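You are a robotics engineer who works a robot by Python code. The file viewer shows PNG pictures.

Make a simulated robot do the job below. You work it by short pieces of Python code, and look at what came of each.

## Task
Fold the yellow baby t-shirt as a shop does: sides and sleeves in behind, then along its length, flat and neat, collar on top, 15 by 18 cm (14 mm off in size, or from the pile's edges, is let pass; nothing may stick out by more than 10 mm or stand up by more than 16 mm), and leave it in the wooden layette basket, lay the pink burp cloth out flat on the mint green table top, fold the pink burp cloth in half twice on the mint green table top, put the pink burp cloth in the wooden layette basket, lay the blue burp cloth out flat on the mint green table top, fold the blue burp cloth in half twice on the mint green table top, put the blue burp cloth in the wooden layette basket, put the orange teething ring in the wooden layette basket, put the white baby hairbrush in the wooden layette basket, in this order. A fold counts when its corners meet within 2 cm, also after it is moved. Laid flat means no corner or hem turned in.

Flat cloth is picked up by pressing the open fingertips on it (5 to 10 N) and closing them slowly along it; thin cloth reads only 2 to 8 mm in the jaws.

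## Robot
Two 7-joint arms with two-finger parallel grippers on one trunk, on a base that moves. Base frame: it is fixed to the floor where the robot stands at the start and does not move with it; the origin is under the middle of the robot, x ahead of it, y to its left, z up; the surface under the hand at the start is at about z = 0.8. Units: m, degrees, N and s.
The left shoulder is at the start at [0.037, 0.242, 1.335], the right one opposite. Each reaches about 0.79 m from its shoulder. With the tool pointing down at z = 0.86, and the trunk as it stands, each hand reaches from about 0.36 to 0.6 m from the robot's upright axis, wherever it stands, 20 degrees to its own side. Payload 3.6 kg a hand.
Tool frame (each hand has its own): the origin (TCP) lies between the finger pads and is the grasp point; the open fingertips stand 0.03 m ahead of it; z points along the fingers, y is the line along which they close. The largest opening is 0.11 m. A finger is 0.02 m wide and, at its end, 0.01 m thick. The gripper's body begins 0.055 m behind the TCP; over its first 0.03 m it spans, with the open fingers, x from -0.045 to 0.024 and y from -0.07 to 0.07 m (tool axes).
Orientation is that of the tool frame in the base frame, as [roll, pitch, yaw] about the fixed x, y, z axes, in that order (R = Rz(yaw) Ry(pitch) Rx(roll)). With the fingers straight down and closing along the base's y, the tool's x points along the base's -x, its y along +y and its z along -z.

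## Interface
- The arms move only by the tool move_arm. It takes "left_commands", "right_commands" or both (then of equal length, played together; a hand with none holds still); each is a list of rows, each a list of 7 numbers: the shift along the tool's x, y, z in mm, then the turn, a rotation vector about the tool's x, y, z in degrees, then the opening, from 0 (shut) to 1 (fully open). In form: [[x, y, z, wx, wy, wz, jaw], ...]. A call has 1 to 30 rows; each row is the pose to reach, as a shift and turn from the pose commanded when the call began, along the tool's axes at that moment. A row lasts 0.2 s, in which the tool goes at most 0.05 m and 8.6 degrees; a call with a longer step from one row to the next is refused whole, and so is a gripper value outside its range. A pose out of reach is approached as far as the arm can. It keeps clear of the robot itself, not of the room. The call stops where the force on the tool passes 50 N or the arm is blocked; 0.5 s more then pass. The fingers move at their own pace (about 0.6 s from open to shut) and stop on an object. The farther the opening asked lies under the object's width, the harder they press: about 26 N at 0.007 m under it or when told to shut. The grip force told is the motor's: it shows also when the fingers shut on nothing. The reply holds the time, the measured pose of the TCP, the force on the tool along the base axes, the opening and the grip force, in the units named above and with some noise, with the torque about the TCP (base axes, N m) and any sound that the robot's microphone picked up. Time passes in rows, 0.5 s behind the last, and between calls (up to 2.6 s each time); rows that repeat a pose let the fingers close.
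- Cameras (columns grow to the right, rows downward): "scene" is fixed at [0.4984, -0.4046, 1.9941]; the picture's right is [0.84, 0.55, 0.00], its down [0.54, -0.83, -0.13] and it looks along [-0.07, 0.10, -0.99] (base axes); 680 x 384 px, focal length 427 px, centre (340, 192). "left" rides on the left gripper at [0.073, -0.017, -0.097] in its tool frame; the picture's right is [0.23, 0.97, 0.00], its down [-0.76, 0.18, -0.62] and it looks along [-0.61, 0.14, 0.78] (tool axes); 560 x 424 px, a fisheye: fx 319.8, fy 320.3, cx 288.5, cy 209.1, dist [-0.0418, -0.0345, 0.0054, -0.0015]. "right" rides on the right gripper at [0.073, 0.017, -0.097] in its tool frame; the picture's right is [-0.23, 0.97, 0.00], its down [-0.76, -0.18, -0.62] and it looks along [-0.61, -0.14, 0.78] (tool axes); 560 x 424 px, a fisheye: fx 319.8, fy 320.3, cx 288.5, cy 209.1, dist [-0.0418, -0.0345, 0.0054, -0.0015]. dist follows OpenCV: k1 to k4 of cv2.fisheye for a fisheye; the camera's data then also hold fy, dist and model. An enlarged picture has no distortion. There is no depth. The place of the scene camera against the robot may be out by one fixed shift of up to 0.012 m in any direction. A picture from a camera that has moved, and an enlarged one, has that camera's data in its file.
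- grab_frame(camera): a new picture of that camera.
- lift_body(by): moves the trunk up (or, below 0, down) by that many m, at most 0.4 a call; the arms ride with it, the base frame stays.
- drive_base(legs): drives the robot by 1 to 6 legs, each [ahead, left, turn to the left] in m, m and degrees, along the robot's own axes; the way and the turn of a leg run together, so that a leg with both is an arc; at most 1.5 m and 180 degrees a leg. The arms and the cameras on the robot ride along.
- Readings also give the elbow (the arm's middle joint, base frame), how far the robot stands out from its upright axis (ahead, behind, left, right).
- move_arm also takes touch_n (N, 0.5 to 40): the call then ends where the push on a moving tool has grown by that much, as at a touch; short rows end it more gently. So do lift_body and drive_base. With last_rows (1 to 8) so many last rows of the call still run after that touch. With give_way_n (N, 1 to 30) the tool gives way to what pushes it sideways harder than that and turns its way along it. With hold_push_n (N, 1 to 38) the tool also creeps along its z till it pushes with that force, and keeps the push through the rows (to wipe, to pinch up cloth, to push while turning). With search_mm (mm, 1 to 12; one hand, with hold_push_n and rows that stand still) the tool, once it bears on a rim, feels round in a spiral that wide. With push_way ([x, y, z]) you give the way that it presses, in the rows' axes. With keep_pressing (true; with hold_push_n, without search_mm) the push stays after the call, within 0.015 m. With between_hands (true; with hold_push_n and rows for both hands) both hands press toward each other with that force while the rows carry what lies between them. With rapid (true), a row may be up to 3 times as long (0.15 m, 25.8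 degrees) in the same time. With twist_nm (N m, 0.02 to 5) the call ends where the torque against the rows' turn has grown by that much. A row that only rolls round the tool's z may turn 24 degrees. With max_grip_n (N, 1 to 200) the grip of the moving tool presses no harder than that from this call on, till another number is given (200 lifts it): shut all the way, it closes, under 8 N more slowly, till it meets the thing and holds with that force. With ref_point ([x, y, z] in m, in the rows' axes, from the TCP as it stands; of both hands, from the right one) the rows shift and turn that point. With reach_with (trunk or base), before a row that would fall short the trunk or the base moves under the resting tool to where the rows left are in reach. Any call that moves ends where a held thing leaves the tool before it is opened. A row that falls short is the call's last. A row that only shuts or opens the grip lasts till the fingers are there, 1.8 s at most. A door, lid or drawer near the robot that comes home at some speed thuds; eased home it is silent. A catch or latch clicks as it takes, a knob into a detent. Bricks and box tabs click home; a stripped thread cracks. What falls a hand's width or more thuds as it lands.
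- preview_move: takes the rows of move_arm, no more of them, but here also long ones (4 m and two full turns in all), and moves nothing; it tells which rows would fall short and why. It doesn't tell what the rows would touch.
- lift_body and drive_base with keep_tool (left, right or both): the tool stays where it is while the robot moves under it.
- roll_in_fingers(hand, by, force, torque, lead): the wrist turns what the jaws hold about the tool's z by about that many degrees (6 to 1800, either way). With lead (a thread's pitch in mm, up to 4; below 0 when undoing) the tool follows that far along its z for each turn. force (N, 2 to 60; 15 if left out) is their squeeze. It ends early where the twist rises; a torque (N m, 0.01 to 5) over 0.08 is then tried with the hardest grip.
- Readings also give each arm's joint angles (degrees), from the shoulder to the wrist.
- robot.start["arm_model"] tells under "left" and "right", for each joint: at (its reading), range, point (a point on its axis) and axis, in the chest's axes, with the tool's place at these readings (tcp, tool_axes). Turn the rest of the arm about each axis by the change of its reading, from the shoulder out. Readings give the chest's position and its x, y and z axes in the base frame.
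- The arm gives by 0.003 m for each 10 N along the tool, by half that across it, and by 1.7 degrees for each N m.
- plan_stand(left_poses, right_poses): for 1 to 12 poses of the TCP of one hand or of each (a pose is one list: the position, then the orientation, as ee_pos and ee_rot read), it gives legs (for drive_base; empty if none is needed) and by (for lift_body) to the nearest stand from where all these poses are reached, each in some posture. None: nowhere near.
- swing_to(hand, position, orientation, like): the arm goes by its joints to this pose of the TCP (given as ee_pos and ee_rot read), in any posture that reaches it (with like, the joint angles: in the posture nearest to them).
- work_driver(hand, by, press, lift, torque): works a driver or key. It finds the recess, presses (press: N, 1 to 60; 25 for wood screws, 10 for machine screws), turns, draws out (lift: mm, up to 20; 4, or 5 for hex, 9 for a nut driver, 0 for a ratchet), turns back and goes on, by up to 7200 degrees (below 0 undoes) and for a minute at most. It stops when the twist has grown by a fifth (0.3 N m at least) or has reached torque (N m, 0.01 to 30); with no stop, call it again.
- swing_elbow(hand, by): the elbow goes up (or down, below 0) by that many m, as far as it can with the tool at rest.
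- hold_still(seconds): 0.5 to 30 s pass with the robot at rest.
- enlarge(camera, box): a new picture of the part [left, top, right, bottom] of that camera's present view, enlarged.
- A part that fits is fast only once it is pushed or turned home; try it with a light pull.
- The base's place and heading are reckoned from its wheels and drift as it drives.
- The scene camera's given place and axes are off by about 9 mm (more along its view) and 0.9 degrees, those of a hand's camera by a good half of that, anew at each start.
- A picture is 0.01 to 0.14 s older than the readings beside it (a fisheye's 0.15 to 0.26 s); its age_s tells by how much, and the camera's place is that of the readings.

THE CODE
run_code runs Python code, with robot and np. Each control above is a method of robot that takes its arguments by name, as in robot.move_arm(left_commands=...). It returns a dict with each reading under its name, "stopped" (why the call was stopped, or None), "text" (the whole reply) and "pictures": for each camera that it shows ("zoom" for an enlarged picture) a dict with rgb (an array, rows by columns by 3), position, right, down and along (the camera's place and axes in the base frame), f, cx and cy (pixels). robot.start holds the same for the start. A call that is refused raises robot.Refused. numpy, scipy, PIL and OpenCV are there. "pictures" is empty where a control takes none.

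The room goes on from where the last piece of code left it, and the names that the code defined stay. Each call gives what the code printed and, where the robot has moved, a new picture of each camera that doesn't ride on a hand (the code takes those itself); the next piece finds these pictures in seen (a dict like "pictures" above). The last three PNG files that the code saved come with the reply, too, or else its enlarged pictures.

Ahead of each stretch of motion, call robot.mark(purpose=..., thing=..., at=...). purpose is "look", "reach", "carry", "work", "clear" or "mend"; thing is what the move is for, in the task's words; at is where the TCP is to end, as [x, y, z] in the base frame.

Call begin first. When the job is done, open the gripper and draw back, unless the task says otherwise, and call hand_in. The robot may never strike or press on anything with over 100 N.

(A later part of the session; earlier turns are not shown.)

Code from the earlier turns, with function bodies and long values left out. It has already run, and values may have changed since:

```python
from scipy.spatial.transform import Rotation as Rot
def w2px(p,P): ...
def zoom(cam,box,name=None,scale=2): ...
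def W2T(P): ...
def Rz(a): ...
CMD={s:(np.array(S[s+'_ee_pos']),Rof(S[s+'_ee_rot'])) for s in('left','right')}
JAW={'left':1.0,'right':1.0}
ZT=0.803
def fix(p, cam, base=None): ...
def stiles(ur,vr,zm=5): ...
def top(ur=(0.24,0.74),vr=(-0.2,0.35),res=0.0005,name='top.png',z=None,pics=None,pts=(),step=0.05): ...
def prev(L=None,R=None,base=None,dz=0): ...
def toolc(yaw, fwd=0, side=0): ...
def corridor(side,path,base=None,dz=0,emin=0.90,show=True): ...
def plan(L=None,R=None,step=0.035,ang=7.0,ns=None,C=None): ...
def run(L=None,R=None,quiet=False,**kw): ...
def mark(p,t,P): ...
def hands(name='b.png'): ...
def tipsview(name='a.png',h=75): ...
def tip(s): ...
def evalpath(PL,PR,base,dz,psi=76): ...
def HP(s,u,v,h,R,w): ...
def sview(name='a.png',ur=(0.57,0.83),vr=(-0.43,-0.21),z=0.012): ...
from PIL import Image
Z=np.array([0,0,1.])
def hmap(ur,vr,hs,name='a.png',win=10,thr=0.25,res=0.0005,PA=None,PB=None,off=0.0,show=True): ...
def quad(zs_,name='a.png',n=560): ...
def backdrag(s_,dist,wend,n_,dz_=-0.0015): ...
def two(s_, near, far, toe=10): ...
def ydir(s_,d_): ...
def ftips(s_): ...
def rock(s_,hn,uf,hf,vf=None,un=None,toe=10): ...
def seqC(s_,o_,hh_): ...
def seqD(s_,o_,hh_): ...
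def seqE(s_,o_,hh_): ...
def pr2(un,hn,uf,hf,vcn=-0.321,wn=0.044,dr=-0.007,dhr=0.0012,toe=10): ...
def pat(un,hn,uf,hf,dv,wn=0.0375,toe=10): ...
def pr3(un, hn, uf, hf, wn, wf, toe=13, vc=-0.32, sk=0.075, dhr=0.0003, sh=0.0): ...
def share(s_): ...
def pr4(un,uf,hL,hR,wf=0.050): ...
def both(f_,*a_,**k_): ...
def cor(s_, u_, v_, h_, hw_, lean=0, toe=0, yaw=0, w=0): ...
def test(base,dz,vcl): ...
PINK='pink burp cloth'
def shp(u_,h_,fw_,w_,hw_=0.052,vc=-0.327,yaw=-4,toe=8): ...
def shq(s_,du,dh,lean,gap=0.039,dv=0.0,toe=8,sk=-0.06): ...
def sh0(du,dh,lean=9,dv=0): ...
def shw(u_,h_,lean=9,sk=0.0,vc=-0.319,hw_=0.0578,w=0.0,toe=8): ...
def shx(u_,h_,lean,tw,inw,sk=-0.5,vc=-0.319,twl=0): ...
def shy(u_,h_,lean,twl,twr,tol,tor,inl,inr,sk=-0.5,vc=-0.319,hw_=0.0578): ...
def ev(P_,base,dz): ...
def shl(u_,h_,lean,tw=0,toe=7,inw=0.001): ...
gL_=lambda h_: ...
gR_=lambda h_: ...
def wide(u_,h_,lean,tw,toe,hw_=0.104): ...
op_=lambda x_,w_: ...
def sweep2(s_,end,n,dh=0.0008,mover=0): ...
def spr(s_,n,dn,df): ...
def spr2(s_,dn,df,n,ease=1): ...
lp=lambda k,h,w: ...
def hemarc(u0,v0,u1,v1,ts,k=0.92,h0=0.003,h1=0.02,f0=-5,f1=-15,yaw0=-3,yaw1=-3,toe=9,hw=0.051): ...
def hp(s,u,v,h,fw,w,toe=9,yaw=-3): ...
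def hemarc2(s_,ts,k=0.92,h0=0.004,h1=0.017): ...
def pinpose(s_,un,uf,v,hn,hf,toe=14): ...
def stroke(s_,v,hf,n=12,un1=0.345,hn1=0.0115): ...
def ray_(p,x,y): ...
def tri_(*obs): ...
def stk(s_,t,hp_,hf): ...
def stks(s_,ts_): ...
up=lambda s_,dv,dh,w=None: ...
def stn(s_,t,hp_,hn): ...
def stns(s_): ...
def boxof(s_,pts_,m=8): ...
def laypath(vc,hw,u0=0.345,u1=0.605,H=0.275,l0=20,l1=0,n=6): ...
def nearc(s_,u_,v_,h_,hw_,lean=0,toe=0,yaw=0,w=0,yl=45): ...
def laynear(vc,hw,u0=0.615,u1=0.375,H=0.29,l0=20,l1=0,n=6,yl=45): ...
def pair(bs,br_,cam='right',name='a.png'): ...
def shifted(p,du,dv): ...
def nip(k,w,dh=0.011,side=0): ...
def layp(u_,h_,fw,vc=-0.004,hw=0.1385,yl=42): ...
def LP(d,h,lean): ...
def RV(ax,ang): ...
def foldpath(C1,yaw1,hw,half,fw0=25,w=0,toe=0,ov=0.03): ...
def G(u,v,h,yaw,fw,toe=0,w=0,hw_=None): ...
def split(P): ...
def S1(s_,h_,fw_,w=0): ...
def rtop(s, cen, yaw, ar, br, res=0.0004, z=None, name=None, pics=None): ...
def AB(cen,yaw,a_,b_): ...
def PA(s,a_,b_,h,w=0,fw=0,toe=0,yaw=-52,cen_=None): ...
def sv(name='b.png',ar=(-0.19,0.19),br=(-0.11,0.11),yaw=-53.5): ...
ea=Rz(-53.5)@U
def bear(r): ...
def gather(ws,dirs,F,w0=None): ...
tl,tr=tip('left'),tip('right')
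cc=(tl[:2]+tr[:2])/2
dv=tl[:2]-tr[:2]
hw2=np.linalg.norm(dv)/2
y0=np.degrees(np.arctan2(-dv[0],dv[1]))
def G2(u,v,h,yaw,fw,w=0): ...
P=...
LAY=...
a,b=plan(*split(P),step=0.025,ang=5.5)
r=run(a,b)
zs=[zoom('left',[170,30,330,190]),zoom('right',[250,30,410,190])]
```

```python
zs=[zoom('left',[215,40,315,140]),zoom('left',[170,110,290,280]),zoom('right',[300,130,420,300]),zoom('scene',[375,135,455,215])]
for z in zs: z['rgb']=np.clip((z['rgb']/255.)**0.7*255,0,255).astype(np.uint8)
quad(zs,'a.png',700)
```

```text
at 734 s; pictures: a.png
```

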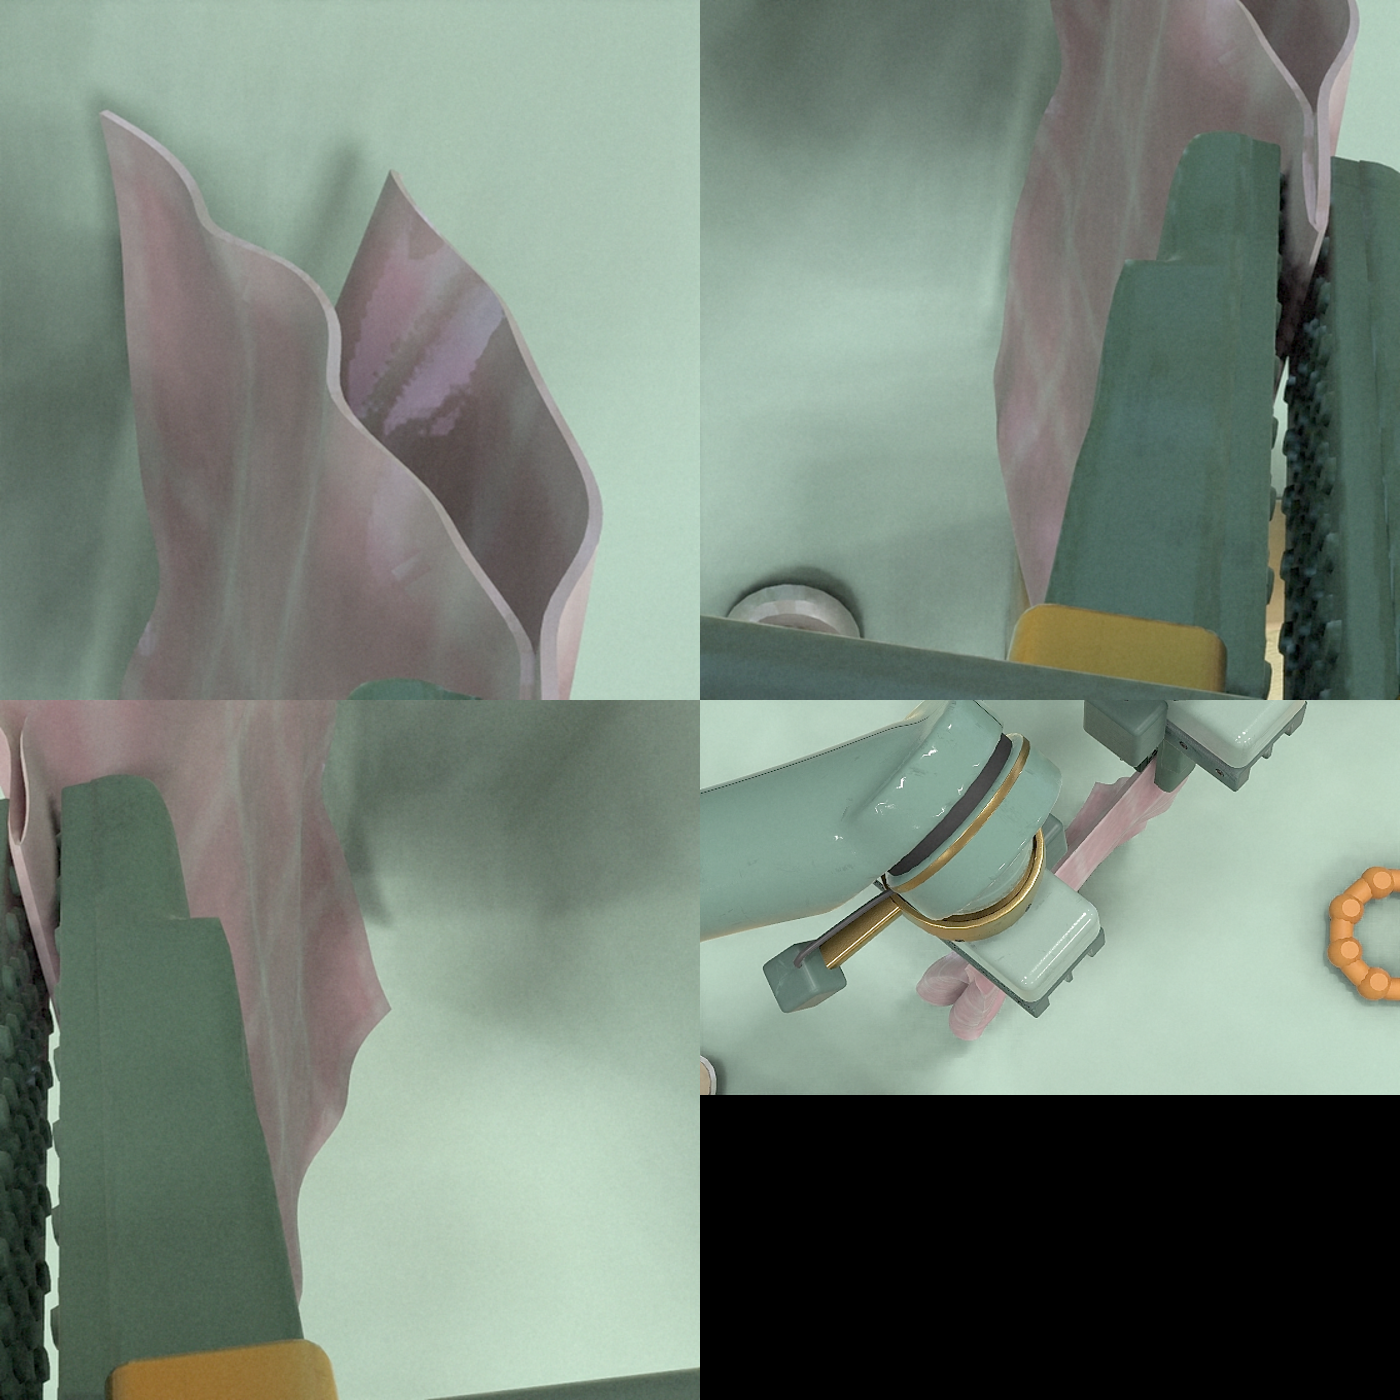

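```python
bl=robot.grab_frame(camera='left')['pictures']['left']; br=robot.grab_frame(camera='right')['pictures']['right']; bs=robot.grab_frame(camera='scene')['pictures']['scene']
z0=fix(zoom('left',[215,40,315,140]),'left',bl); z1=fix(zoom('right',[300,130,420,300]),'right',br); z2=shifted(fix(zoom('scene',[375,135,455,215]),'scene',bs),0.009,-0.003); z3=fix(zoom('right',[250,30,410,190]),'right',br)
print('near outer corner',tri_((z0,105*0.8,112*0.8),(z1,390*0.8,308*0.8)),tri_((z0,105*0.8,112*0.8),(z2,397*680/700,82*680/700)))
print('far outer corner',tri_((z0,393*0.8,172*0.8),(z2,443*680/700,127*680/700)))
print('near tube',tri_((z3,885-560,98),(z2,220*680/700,292*680/700)),'far tube',tri_((z3,770-560,105),(z2,258*680/700,338*680/700)))
for n,z in(('a',z2),): Image.fromarray(np.clip((z['rgb']/255.)**0.8*255,0,255).astype(np.uint8)).resize((1360,768),Image.LANCZOS).save('a.png')
z=zoom('scene',[405,140,445,175],'b.png',2)
```

```text
near outer corner (array([0.5642, 0.0309, 0.0231]), np.float64(0.0015)) (array([0.5658, 0.0284, 0.0147]), np.float64(0.0008))
far outer corner (array([0.6026, 0.0268, 0.0154]), np.float64(0.0016))
near tube (array([ 0.5707, -0.1288,  0.0235]), np.float64(0.0008)) far tube (array([ 0.6035, -0.1287,  0.003 ]), np.float64(0.0025))
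at 734 s; pictures: a.png, b.png
```

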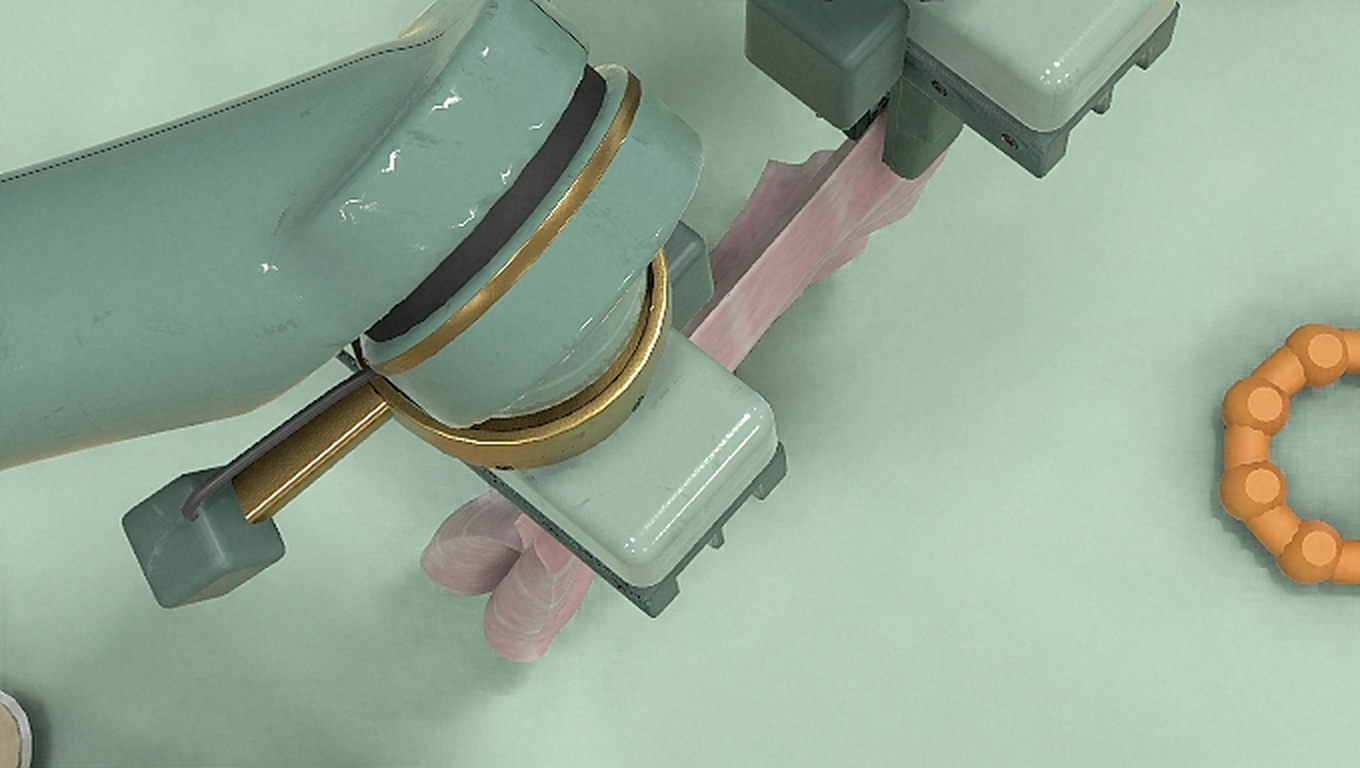

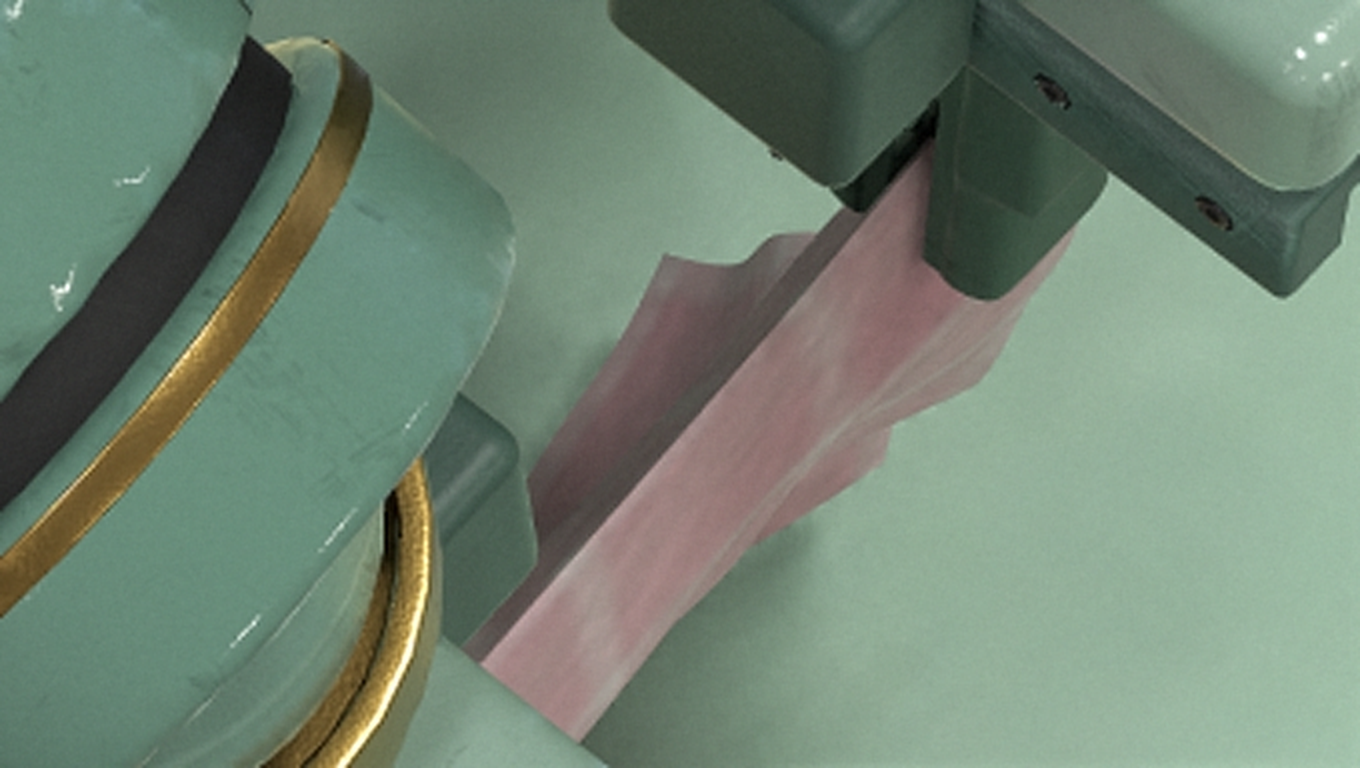

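```python
hw2=0.0622
P=[G2(0.545,-0.045,0.162,0,-7)]
a,b=plan(*split(P),step=0.012,ang=5); print(evalpath(a,b,None,0))
mark('look','pink burp cloth',P[-1][0][0]); r=run(a,b)
zs=[zoom('left',[240,20,380,160]),zoom('right',[200,20,340,160])]
for z in zs: z['rgb']=np.clip((z['rgb']/255.)**0.7*255,0,255).astype(np.uint8)
quad(zs,'a.png',800)
```

```text
(32, np.float64(0.023), 63, np.float64(0.281))
t 735.8 stopped: None
 left: tip uvh [0.5449 0.0177 0.1573] F [-0.1, -0.1, 0.1] w 0.0038 g 10.0 q [  97   17  -97   70  132 -103   -6] elbow [0.37 0.24 1.21]
 right: tip uvh [ 0.5449 -0.1081  0.1585] F [-0.6, -0.5, 0.1] w 0.0038 g 9.6 q [  77    5  -57   63  117 -139   12] elbow [ 0.36 -0.31  1.12]
 base [-0.    -0.065] -0.6 chest z 1.2143
  ["left joints allow a turn about the tool's z of: [200.0, -200.0]", "right joints allow a turn about the tool's z of: [200.0, -190.0]"]
at 736 s; pictures: scene, a.png
```

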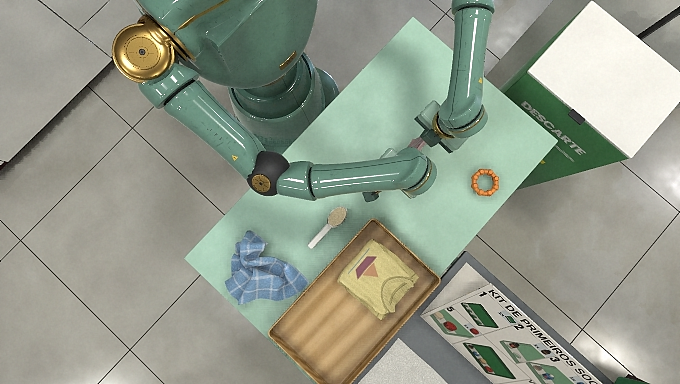

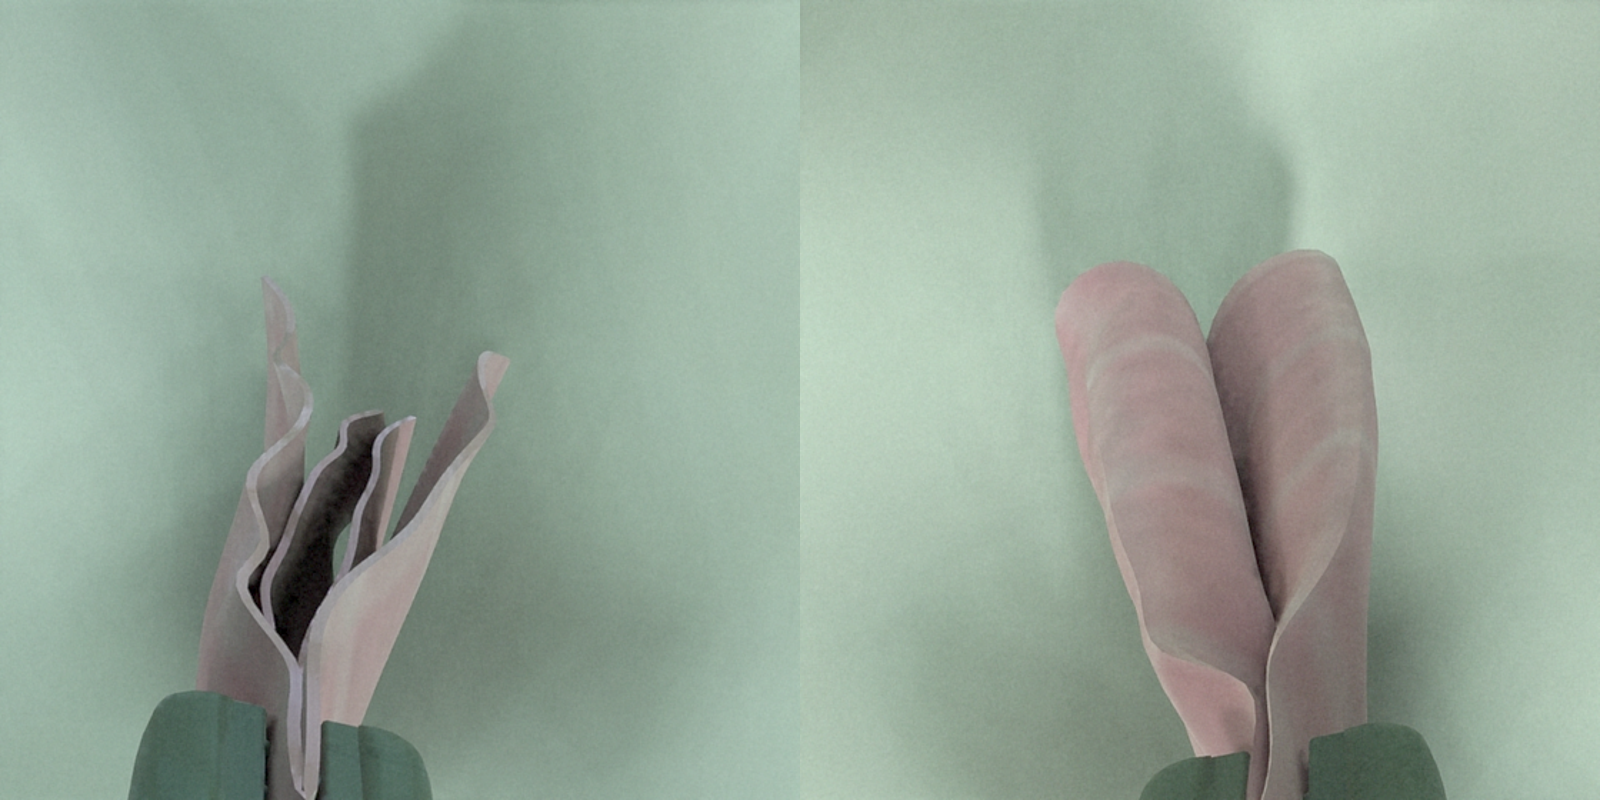

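```python
hw2=0.0628
LAY=[G2(u_,-0.045,h_,0,f_) for u_,h_,f_ in((0.575,0.158,8),(0.572,0.139,16),(0.54,0.124,20),(0.51,0.104,20),(0.47,0.067,16),(0.44,0.037,10),(0.422,0.018,6),(0.414,0.012,3))]
a,b=plan(*split(LAY),ns=[3,2,3,3,3,3,2,1]); print(evalpath(a,b,None,0))
mark('work','pink burp cloth',LAY[-1][0][0]); r=run(a,b)
P_=hands('b.png')
zs=[zoom('left',[400,110,530,240]),zoom('right',[50,110,180,240])]
quad(zs,'a.png',700)
top((0.36,0.62),(-0.17,0.09),0.0003,'top.png',step=0.02,pics=stiles((0.36,0.62),(-0.17,0.09),6))
```

```text
(34, np.float64(0.025), 66, np.float64(0.163))
t 740.8 stopped: None
 left: tip uvh [0.4148 0.018  0.0079] F [0.5, -0.3, 0.7] w 0.0038 g 10.3 q [  83   28 -107  106   90  -80   18] elbow [0.35 0.3  1.13]
 right: tip uvh [ 0.4144 -0.1066  0.0089] F [-1.0, -0.1, 1.0] w 0.0038 g 10.0 q [  47   16  -63  101   85 -123   19] elbow [ 0.27 -0.37  0.98]
 base [-0.    -0.065] -0.6 chest z 1.2144
  ["left joints allow a turn about the tool's z of: [190.0, -150.0]", "right joints allow a turn about the tool's z of: [170.0, -190.0]"]
at 741 s; pictures: scene, b.png, a.png, top.png
```

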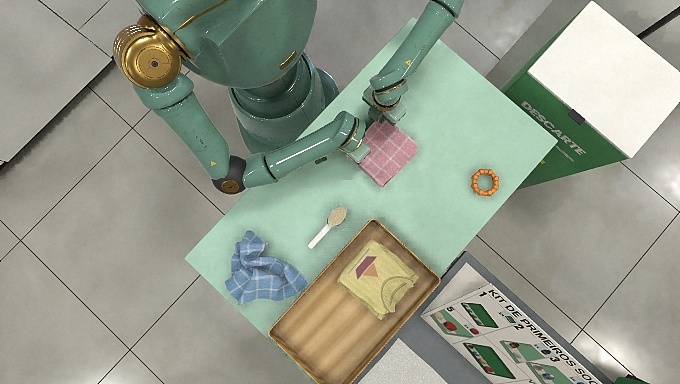

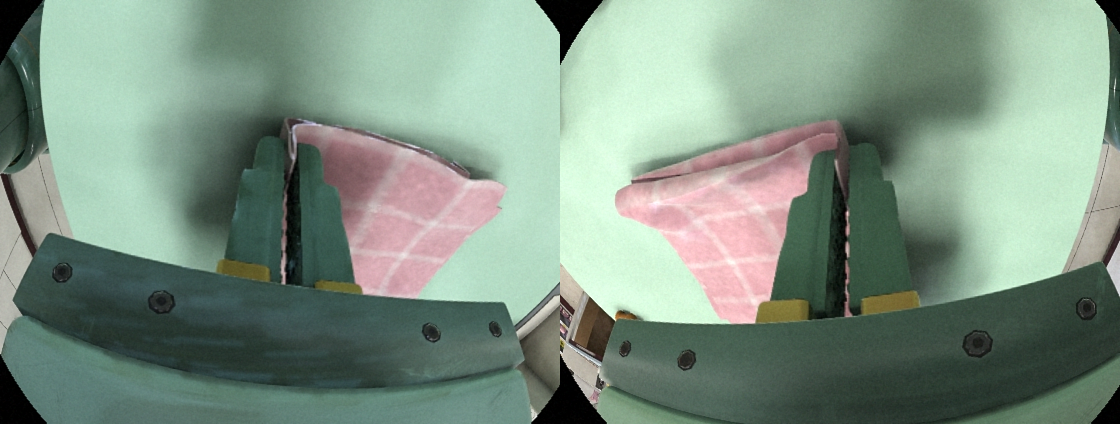

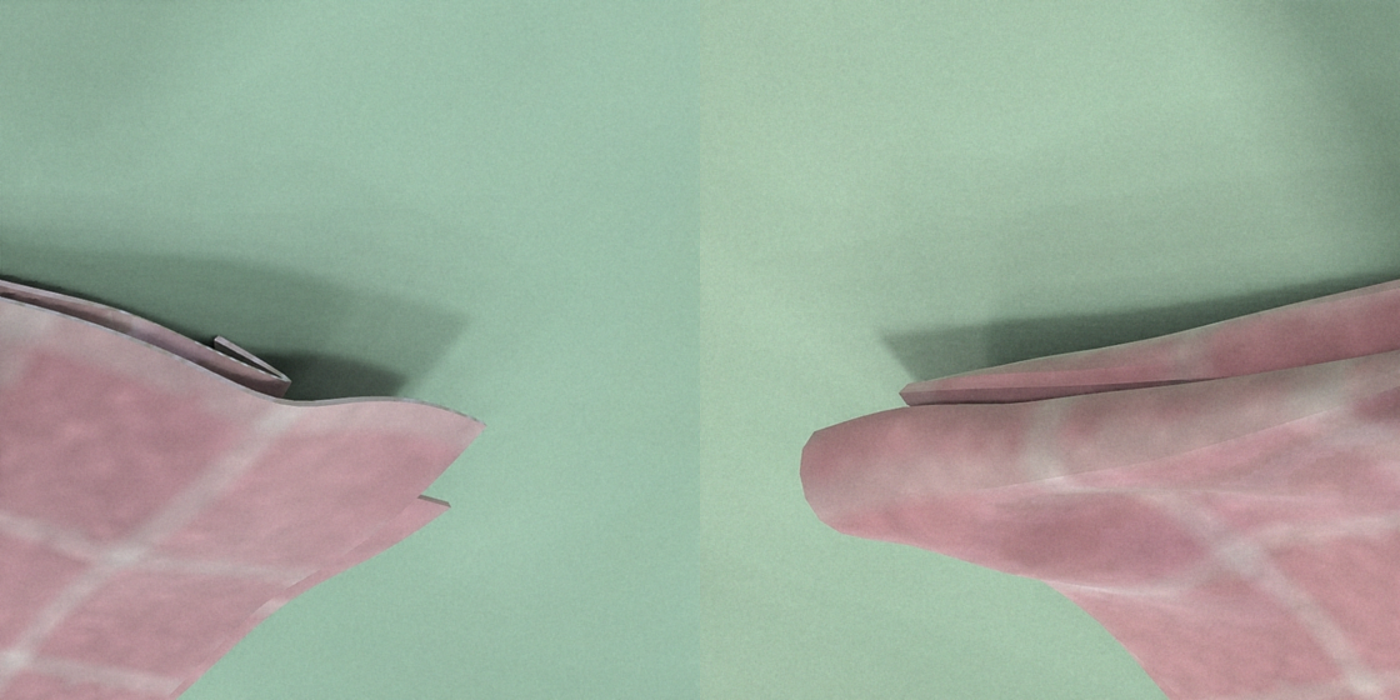

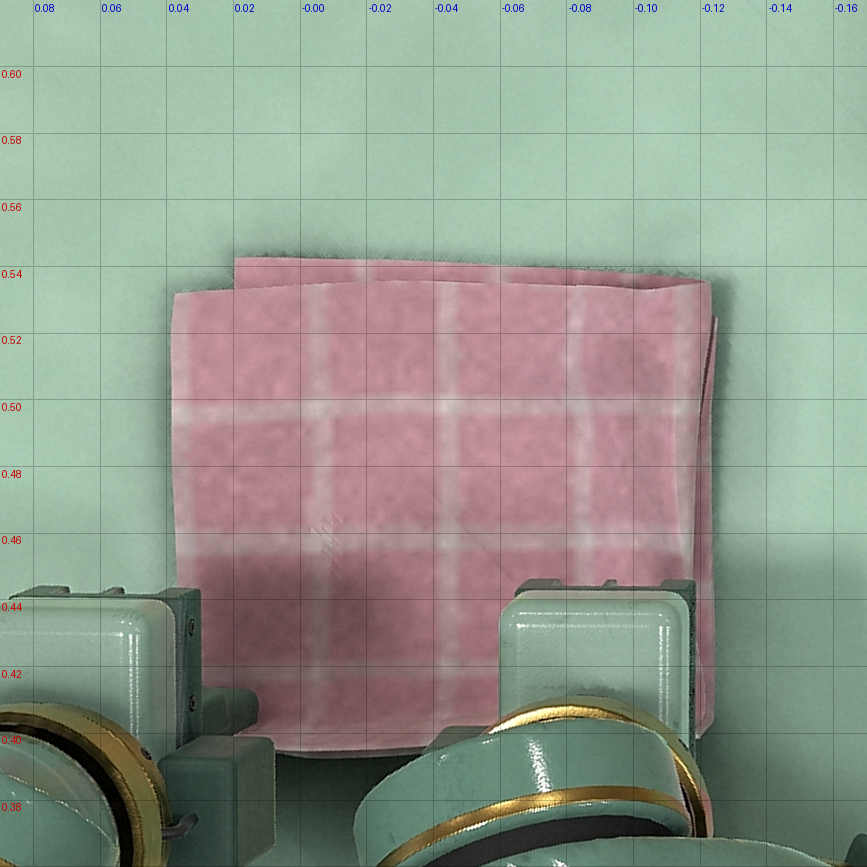

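```python
def NL(u,v,h,hd=-90,pit=90,w=0.03): return HP('left',u,v,h,Rz(hd+90)@toolc(-90,0,-pit),w)
def NR(u,v,h,hd=90,pit=90,w=0.03): return HP('right',u,v,h,Rz(hd-90)@toolc(90,0,pit),w)
for v_ in(-0.05,-0.10):
  for h_ in(0.14,0.20,0.25):
    print(v_,h_,'R',evalpath(None,[HP('right',0.48,v_,h_+0.2,toolc(90,15,20),0)],None,0)[0::2],[(hd,pit,evalpath([NL(0.48,v_,h_,hd,pit)],None,None,0)[0::2]) for hd in(-90,-60) for pit in(90,110,130)])
corridor('left',[NL(0.48,-0.05,0.22,-70,p_) for p_ in(0,30,60,90,110,130)])
```

```text
-0.05 0.14 R (43, 101) [(-90, 90, (2, 81)), (-90, 110, (27, 64)), (-90, 130, (34, 36)), (-60, 90, (9, 106)), (-60, 110, (17, 89)), (-60, 130, (27, 66))]
-0.05 0.2 R (36, 96) [(-90, 90, (5, 90)), (-90, 110, (26, 78)), (-90, 130, (46, 61)), (-60, 90, (29, 115)), (-60, 110, (11, 101)), (-60, 130, (19, 82))]
-0.05 0.25 R (29, 89) [(-90, 90, (8, 96)), (-90, 110, (27, 86)), (-90, 130, (49, 73)), (-60, 90, (23, 121)), (-60, 110, (5, 110)), (-60, 130, (13, 93))]
-0.1 0.14 R (38, 106) [(-90, 90, (5, 80)), (-90, 110, (30, 62)), (-90, 130, (27, 29)), (-60, 90, (23, 104)), (-60, 110, (6, 87)), (-60, 130, (21, 62))]
-0.1 0.2 R (33, 100) [(-90, 90, (8, 89)), (-90, 110, (29, 76)), (-90, 130, (39, 57)), (-60, 90, (31, 113)), (-60, 110, (-1, 99)), (-60, 130, (12, 79))]
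-0.1 0.25 R (26, 94) [(-90, 90, (12, 95)), (-90, 110, (30, 85)), (-90, 130, (45, 70)), (-60, 90, (25, 119)), (-60, 110, (7, 107)), (-60, 130, (5, 90))]
 b- psi   60.. 152 best   84 m 36 q=[  93   13  -80   88  128 -123   47] | b+ psi   72.. 160 best   84 m 27 q=[  93   13  -80   88 -137  123  142] |
 b- psi   16.. 144 best   40 m 35 q=[  56   16  -39  109  104 -127   39] | b+ psi   16.. 144 best   60 m 21 q=[  69   26  -56  109 -143  104  148] |
 b- psi  -20.. 128 best   12 m 26 q=[  29    6  -13  118   90 -107    4] | b+ psi   12.. 132 best   40 m 26 q=[  39   28  -32  118 -136   79  140] |
 b- psi  -24..  96 best   16 m 33 q=[ 16  12 -13 111 104 -66 -39] | b+ psi  -24.. 128 best   16 m 33 q=[  16   12  -13  111 -112   66  105] |
 b- psi  -24.. 132 best   12 m 31 q=[ 13   8 -13  98 132 -63 -72] | b+ psi  -24.. 132 best   36 m 46 q=[ 20  24 -31  98 -51  45  64] |
 b- psi  -28.. 132 best   68 m 32 q=[  42   30  -71   81 -132  -71 -140] | b+ psi  -28.. 132 best   84 m 54 q=[ 53  31 -90  81  22  79 -12] |
at 741 s; pictures: none, as the robot has not moved
```

```python
L_=[HP('left',0.414,0.020,0.02,toolc(-90,3,-3),0.02),HP('left',0.414,0.05,0.06,toolc(-90,5,-12),0.028),HP('left',0.43,0.10,0.12,Rz(10)@toolc(-90,5,-45),0.03),NL(0.445,0.07,0.19,-70,92,0.03)]
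R_=[HP('right',0.414,-0.107,0.015,toolc(90,3,3),0),HP('right',0.42,-0.107,0.06,toolc(90,4,5),0),HP('right',0.45,-0.09,0.22,toolc(90,10,14),0),HP('right',0.48,-0.06,0.39,toolc(90,15,25),0)]
a,b=plan(L_,R_,ns=[2,2,6,8]); t=prev(a,b); print(t,evalpath(a,b,None,0))
if t.startswith('every'):
    mark('mend',PINK,b[-1][0]); run(a,b); P_=hands(); zoom('scene',[310,70,490,230],'a.png')
```

```text
every row is in reach (8, np.float64(0.025), 100, np.float64(0.161))
t 745.1 stopped: None
 left: tip uvh [0.4446 0.0705 0.1845] F [0.7, -0.2, -0.9] w 0.031 g 0.1 q [ 17  56 -34 110 164 -41 -93] elbow [0.13 0.43 1.03]
 right: tip uvh [ 0.4807 -0.0608  0.3861] F [-1.7, 0.1, 1.2] w 0.0038 g 9.1 q [  90   14  -47  100  126 -131   32] elbow [ 0.37 -0.36  1.19]
 base [-0.    -0.065] -0.6 chest z 1.2151
  ["left joints allow a turn about the tool's z of: [140.0, -260.0]", "right joints allow a turn about the tool's z of: [200.0, -220.0]"]
at 746 s; pictures: scene, b.png, a.png
```

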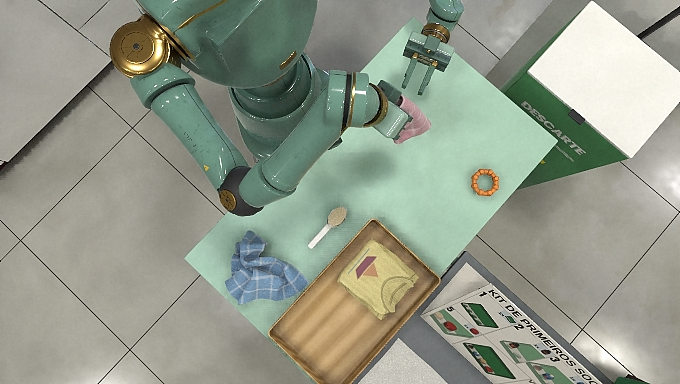

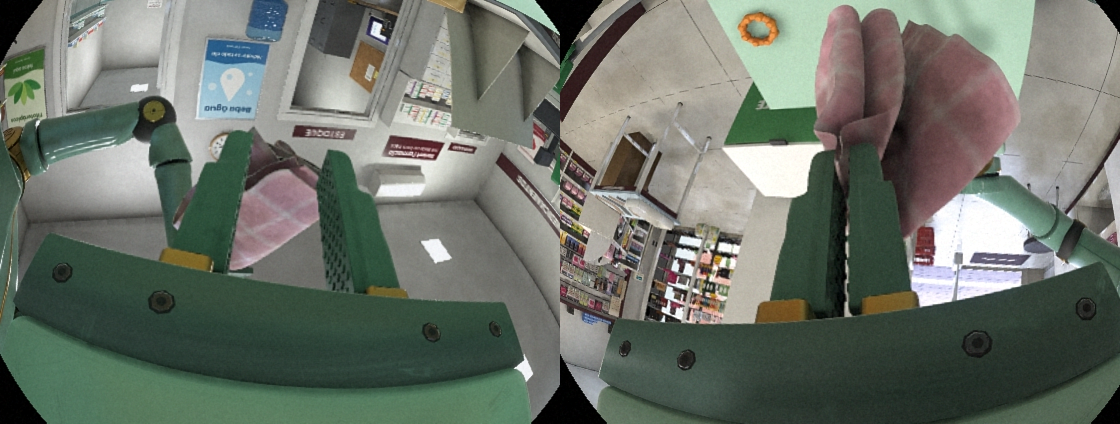

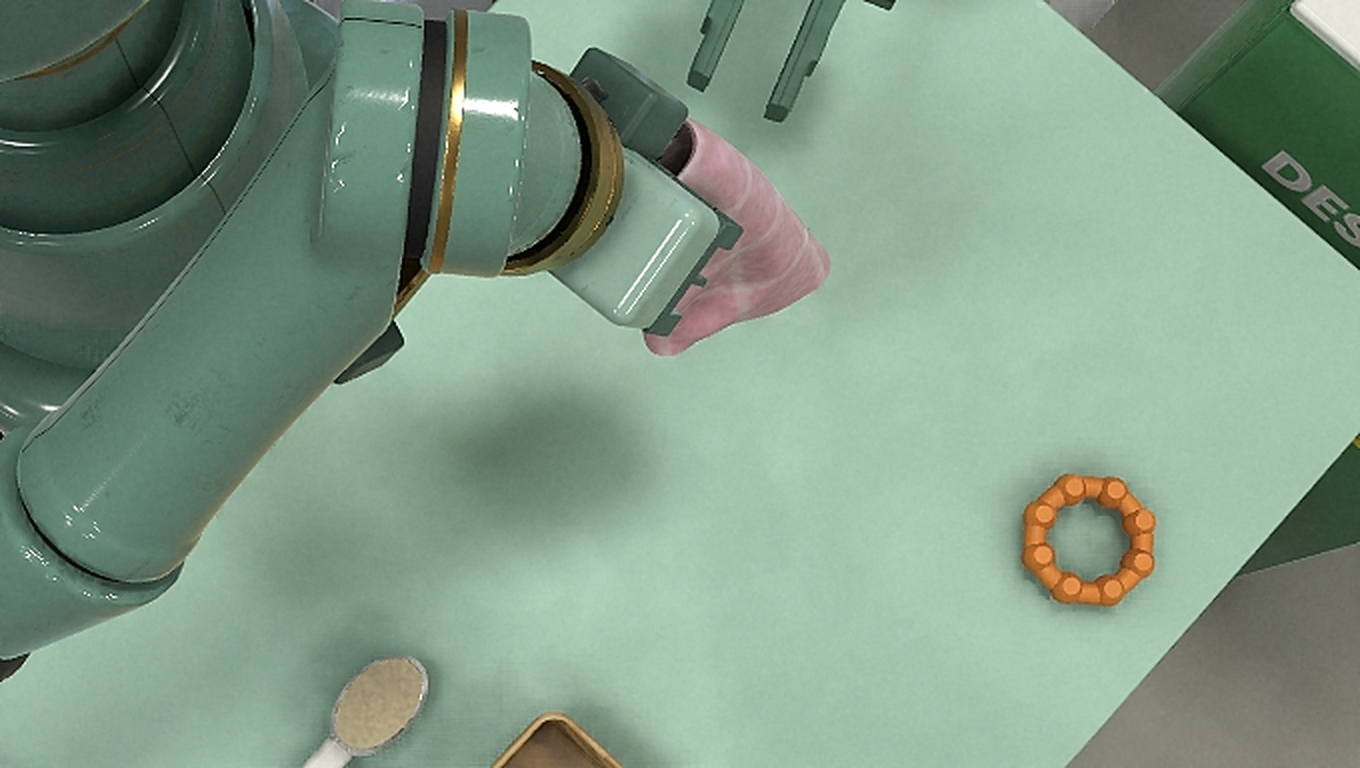

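```python
P_=hands('b.png')
zl=fix(zoom('left',[190,100,350,260]),'left',P_['left']); zr=fix(zoom('right',[240,0,470,230]),'right',P_['right'])
Image.fromarray(np.hstack([np.clip((z['rgb']/255.)**0.75*255,0,255).astype(np.uint8) for z in(zl,zr)])).resize((1680,840),Image.LANCZOS).save('a.png')
```

```text
at 746 s; pictures: b.png, a.png
```

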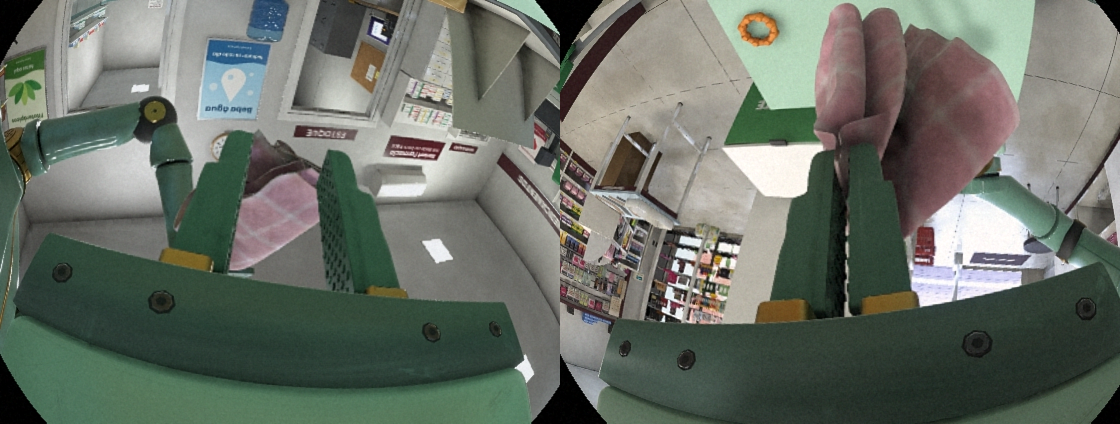

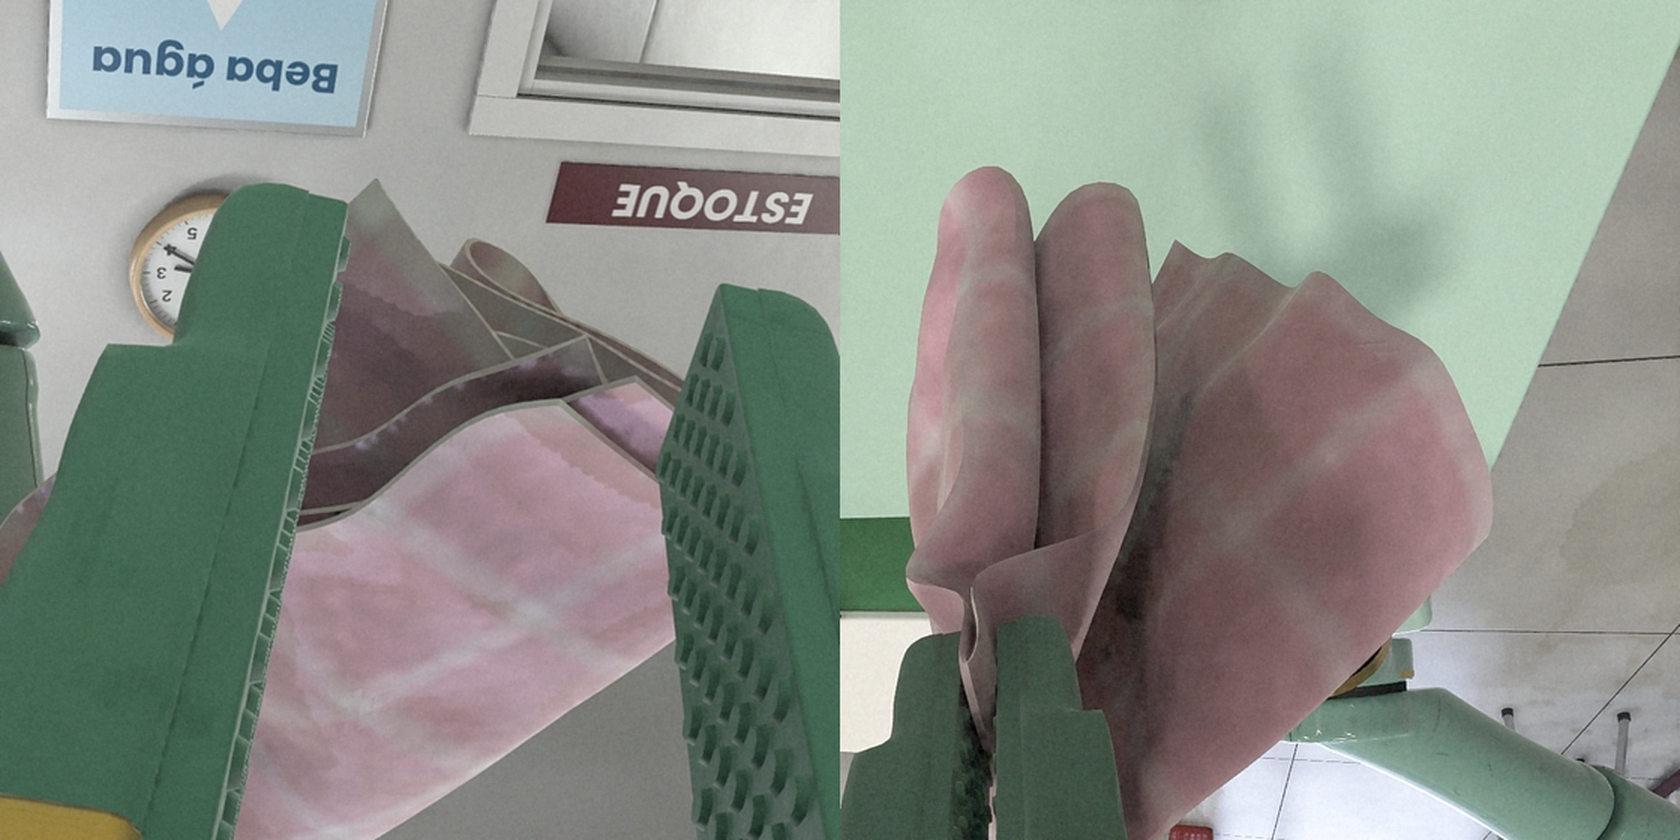

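```python
print('P4',tri_((zl,375/1.5,180/1.5),(zr,(1176-840)/1.5,241/1.5)))
print('near tube end',tri_((zl,475/1.5,240/1.5),(zr,(1105-840)/1.5,183/1.5)),tri_((zl,475/1.5,240/1.5),(zr,(990-840)/1.5,168/1.5)))
def epi(pa,x,y,pb,ds):
    o,d=ray_(pa,x,y); X=np.array([o+d*k for k in ds]); return np.round(w2px(pb,X)*1.5),np.round([W2T(x_)-[0,0,ZT] for x_ in X],3)
ds=np.arange(0.15,0.27,0.02)
for nm,(x,y) in {'right edge':((1215-840)/1.5,258/1.5),'bump':((1320-840)/1.5,272/1.5),'e3':((1430-840)/1.5,345/1.5),'e4':((1490-840)/1.5,500/1.5)}.items():
    uv,X=epi(zr,x,y,zl,np.arange(0.20,0.36,0.02)); print(nm,[tuple(a_) for a_ in uv.astype(int).tolist()],X[0],X[-1])
print(np.round(W2T(zl['position'])-[0,0,ZT],3),np.round(W2T(zr['position'])-[0,0,ZT],3))
z=zoom('left',[140,110,420,390],'a.png',1.6)
```

```text
P4 (array([ 0.463 , -0.0302,  0.2221]), np.float64(0.0013))
near tube end (array([ 0.4846, -0.0508,  0.2388]), np.float64(0.0082)) (array([ 0.5019, -0.0728,  0.2573]), np.float64(0.0006))
right edge [(197, 385), (219, 344), (243, 298), (271, 245), (303, 185), (340, 115), (383, 32), (435, -67)] [ 0.449 -0.068  0.289] [0.453 0.007 0.171]
bump [(91, 406), (94, 368), (99, 324), (104, 274), (109, 215), (116, 145), (124, 62), (134, -40)] [ 0.428 -0.064  0.292] [0.417 0.013 0.175]
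e3 [(-27, 486), (-44, 460), (-64, 431), (-87, 397), (-115, 356), (-148, 307), (-188, 248), (-239, 173)] [ 0.406 -0.055  0.302] [0.38  0.029 0.193]
e4 [(-105, 650), (-137, 654), (-174, 659), (-218, 664), (-270, 671), (-334, 679), (-412, 688), (-512, 701)] [ 0.391 -0.035  0.324] [0.354 0.062 0.231]
[0.388 0.183 0.109] [ 0.444 -0.175  0.458]
at 746 s; pictures: a.png
```

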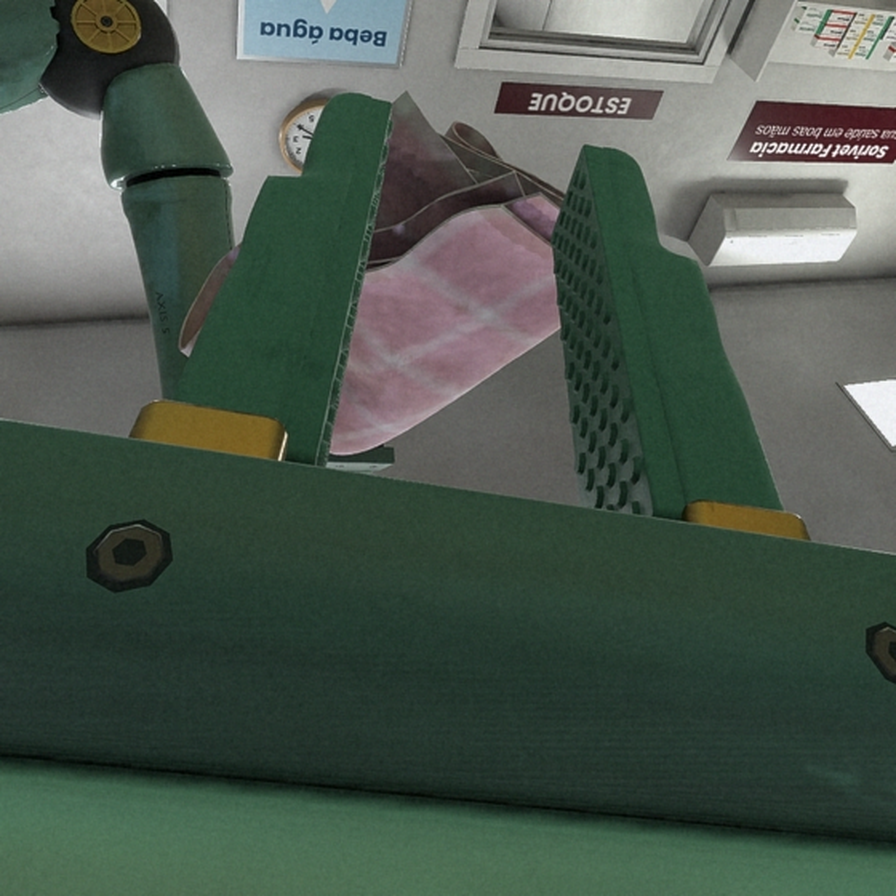

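```python
Rr0=CMD['right'][1]
def RT(rho,u,v,h,k=1.0):
    Rl_=Rot.from_rotvec(Rot.from_matrix(Rr0@toolc(90).T).as_rotvec()*k).as_matrix()@toolc(90)
    return HP('right',u,v,h,Rz(rho)@Rl_,0)
for rho,u_,v_,k in((100,0.43,-0.06,1),(100,0.45,-0.05,0.7),(100,0.46,-0.05,0.5),(90,0.45,-0.05,0.7)):
    R_=[RT(rho*t_,0.48+(u_-0.48)*t_,-0.061+(v_+0.061)*t_,0.39-0.02*t_,1+(k-1)*t_) for t_ in(0.25,0.5,0.75,1)]
    _,b=plan(None,R_,ang=7); print(rho,u_,k,len(b),prev(None,b),evalpath([(CMD['left'][0],CMD['left'][1],0)]*len(b),b,None,0),evalpath([NL(u_-0.025,v_-0.04,0.205,rho-185,105)],[b[-1]],None,0))
```

```text
100 0.43 1 16 right hand would fall short: row 13, 14, 15, 16 (row 13: joint 5 at its end (1 is at the shoulder); short by 0.002 m and 6.0 degrees; another posture of the arm reaches the last pose; with reach_with the robot looks for a place from which the rows are in reach) (-10, np.float64(0.198), 66, np.float64(0.183)) (-6, np.float64(0.143), 66, np.float64(0.148))
100 0.45 0.7 16 right hand would fall short: row 14, 15, 16 (row 14: joint 5 at its end (1 is at the shoulder); short by 0.003 m and 6.0 degrees; another posture of the arm reaches the last pose; with reach_with the robot looks for a place from which the rows are in reach) (-7, np.float64(0.193), 65, np.float64(0.184)) (-7, np.float64(0.143), 65, np.float64(0.169))
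100 0.46 0.5 16 right hand would fall short: row 16 (row 16: joint 5 at its end (1 is at the shoulder); short by 0.004 m and 7.0 degrees; another posture of the arm reaches the last pose; with reach_with the robot looks for a place from which the rows are in reach) (-2, np.float64(0.193), 66, np.float64(0.185)) (-2, np.float64(0.143), 66, np.float64(0.179))
90 0.45 0.7 16 right hand would fall short: row 16 (row 16: joint 5 at its end (1 is at the shoulder); short by 0.004 m and 6.0 degrees; another posture of the arm reaches the last pose; with reach_with the robot looks for a place from which the rows are in reach) (-3, np.float64(0.193), 69, np.float64(0.184)) (-3, np.float64(0.143), 69, np.float64(0.19))
at 746 s; pictures: scene
```

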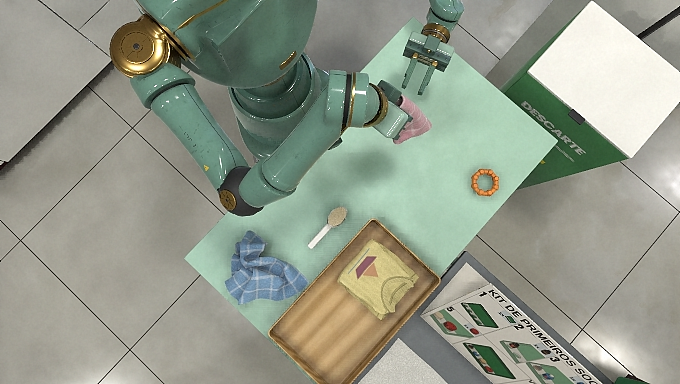

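```python
R_=[HP('right',0.475,-0.06,0.385,toolc(120,10,22),0),HP('right',0.465,-0.055,0.375,toolc(155,4,15),0),HP('right',0.46,-0.05,0.37,toolc(190,-2,8),0)]
L_=[NL(0.445,0.07,0.185,-72,94,0.028),NL(0.44,0.06,0.175,-76,98,0.026),NL(0.435,0.05,0.17,-80,102,0.024)]
a,b=plan(L_,R_,ang=6.5); t=prev(a,b); print(len(b),t,evalpath(a,b,None,0))
if t.startswith('every'):
    mark('mend',PINK,b[-1][0]); run(a,b); P_=hands(); zoom('scene',[310,70,490,230],'a.png')
```

```text
17 every row is in reach (7, np.float64(0.202), 81, np.float64(0.182))
t 750.3 stopped: None
 left: tip uvh [0.4358 0.0496 0.1649] F [0.9, 0.1, -0.4] w 0.025 g 0.1 q [ 11  29 -14  95 153 -77 -72] elbow [0.11 0.32 0.94]
 right: tip uvh [ 0.4603 -0.0499  0.3664] F [-0.7, -0.1, 0.3] w 0.0038 g 9.9 q [ 104    8  -66   81  150 -138  -61] elbow [ 0.37 -0.32  1.26]
 base [-0.    -0.065] -0.6 chest z 1.2159
  ["left joints allow a turn about the tool's z of: [140.0, -250.0]", "right joints allow a turn about the tool's z of: [270.0, -130.0]"]
at 751 s; pictures: scene, b.png, a.png
```

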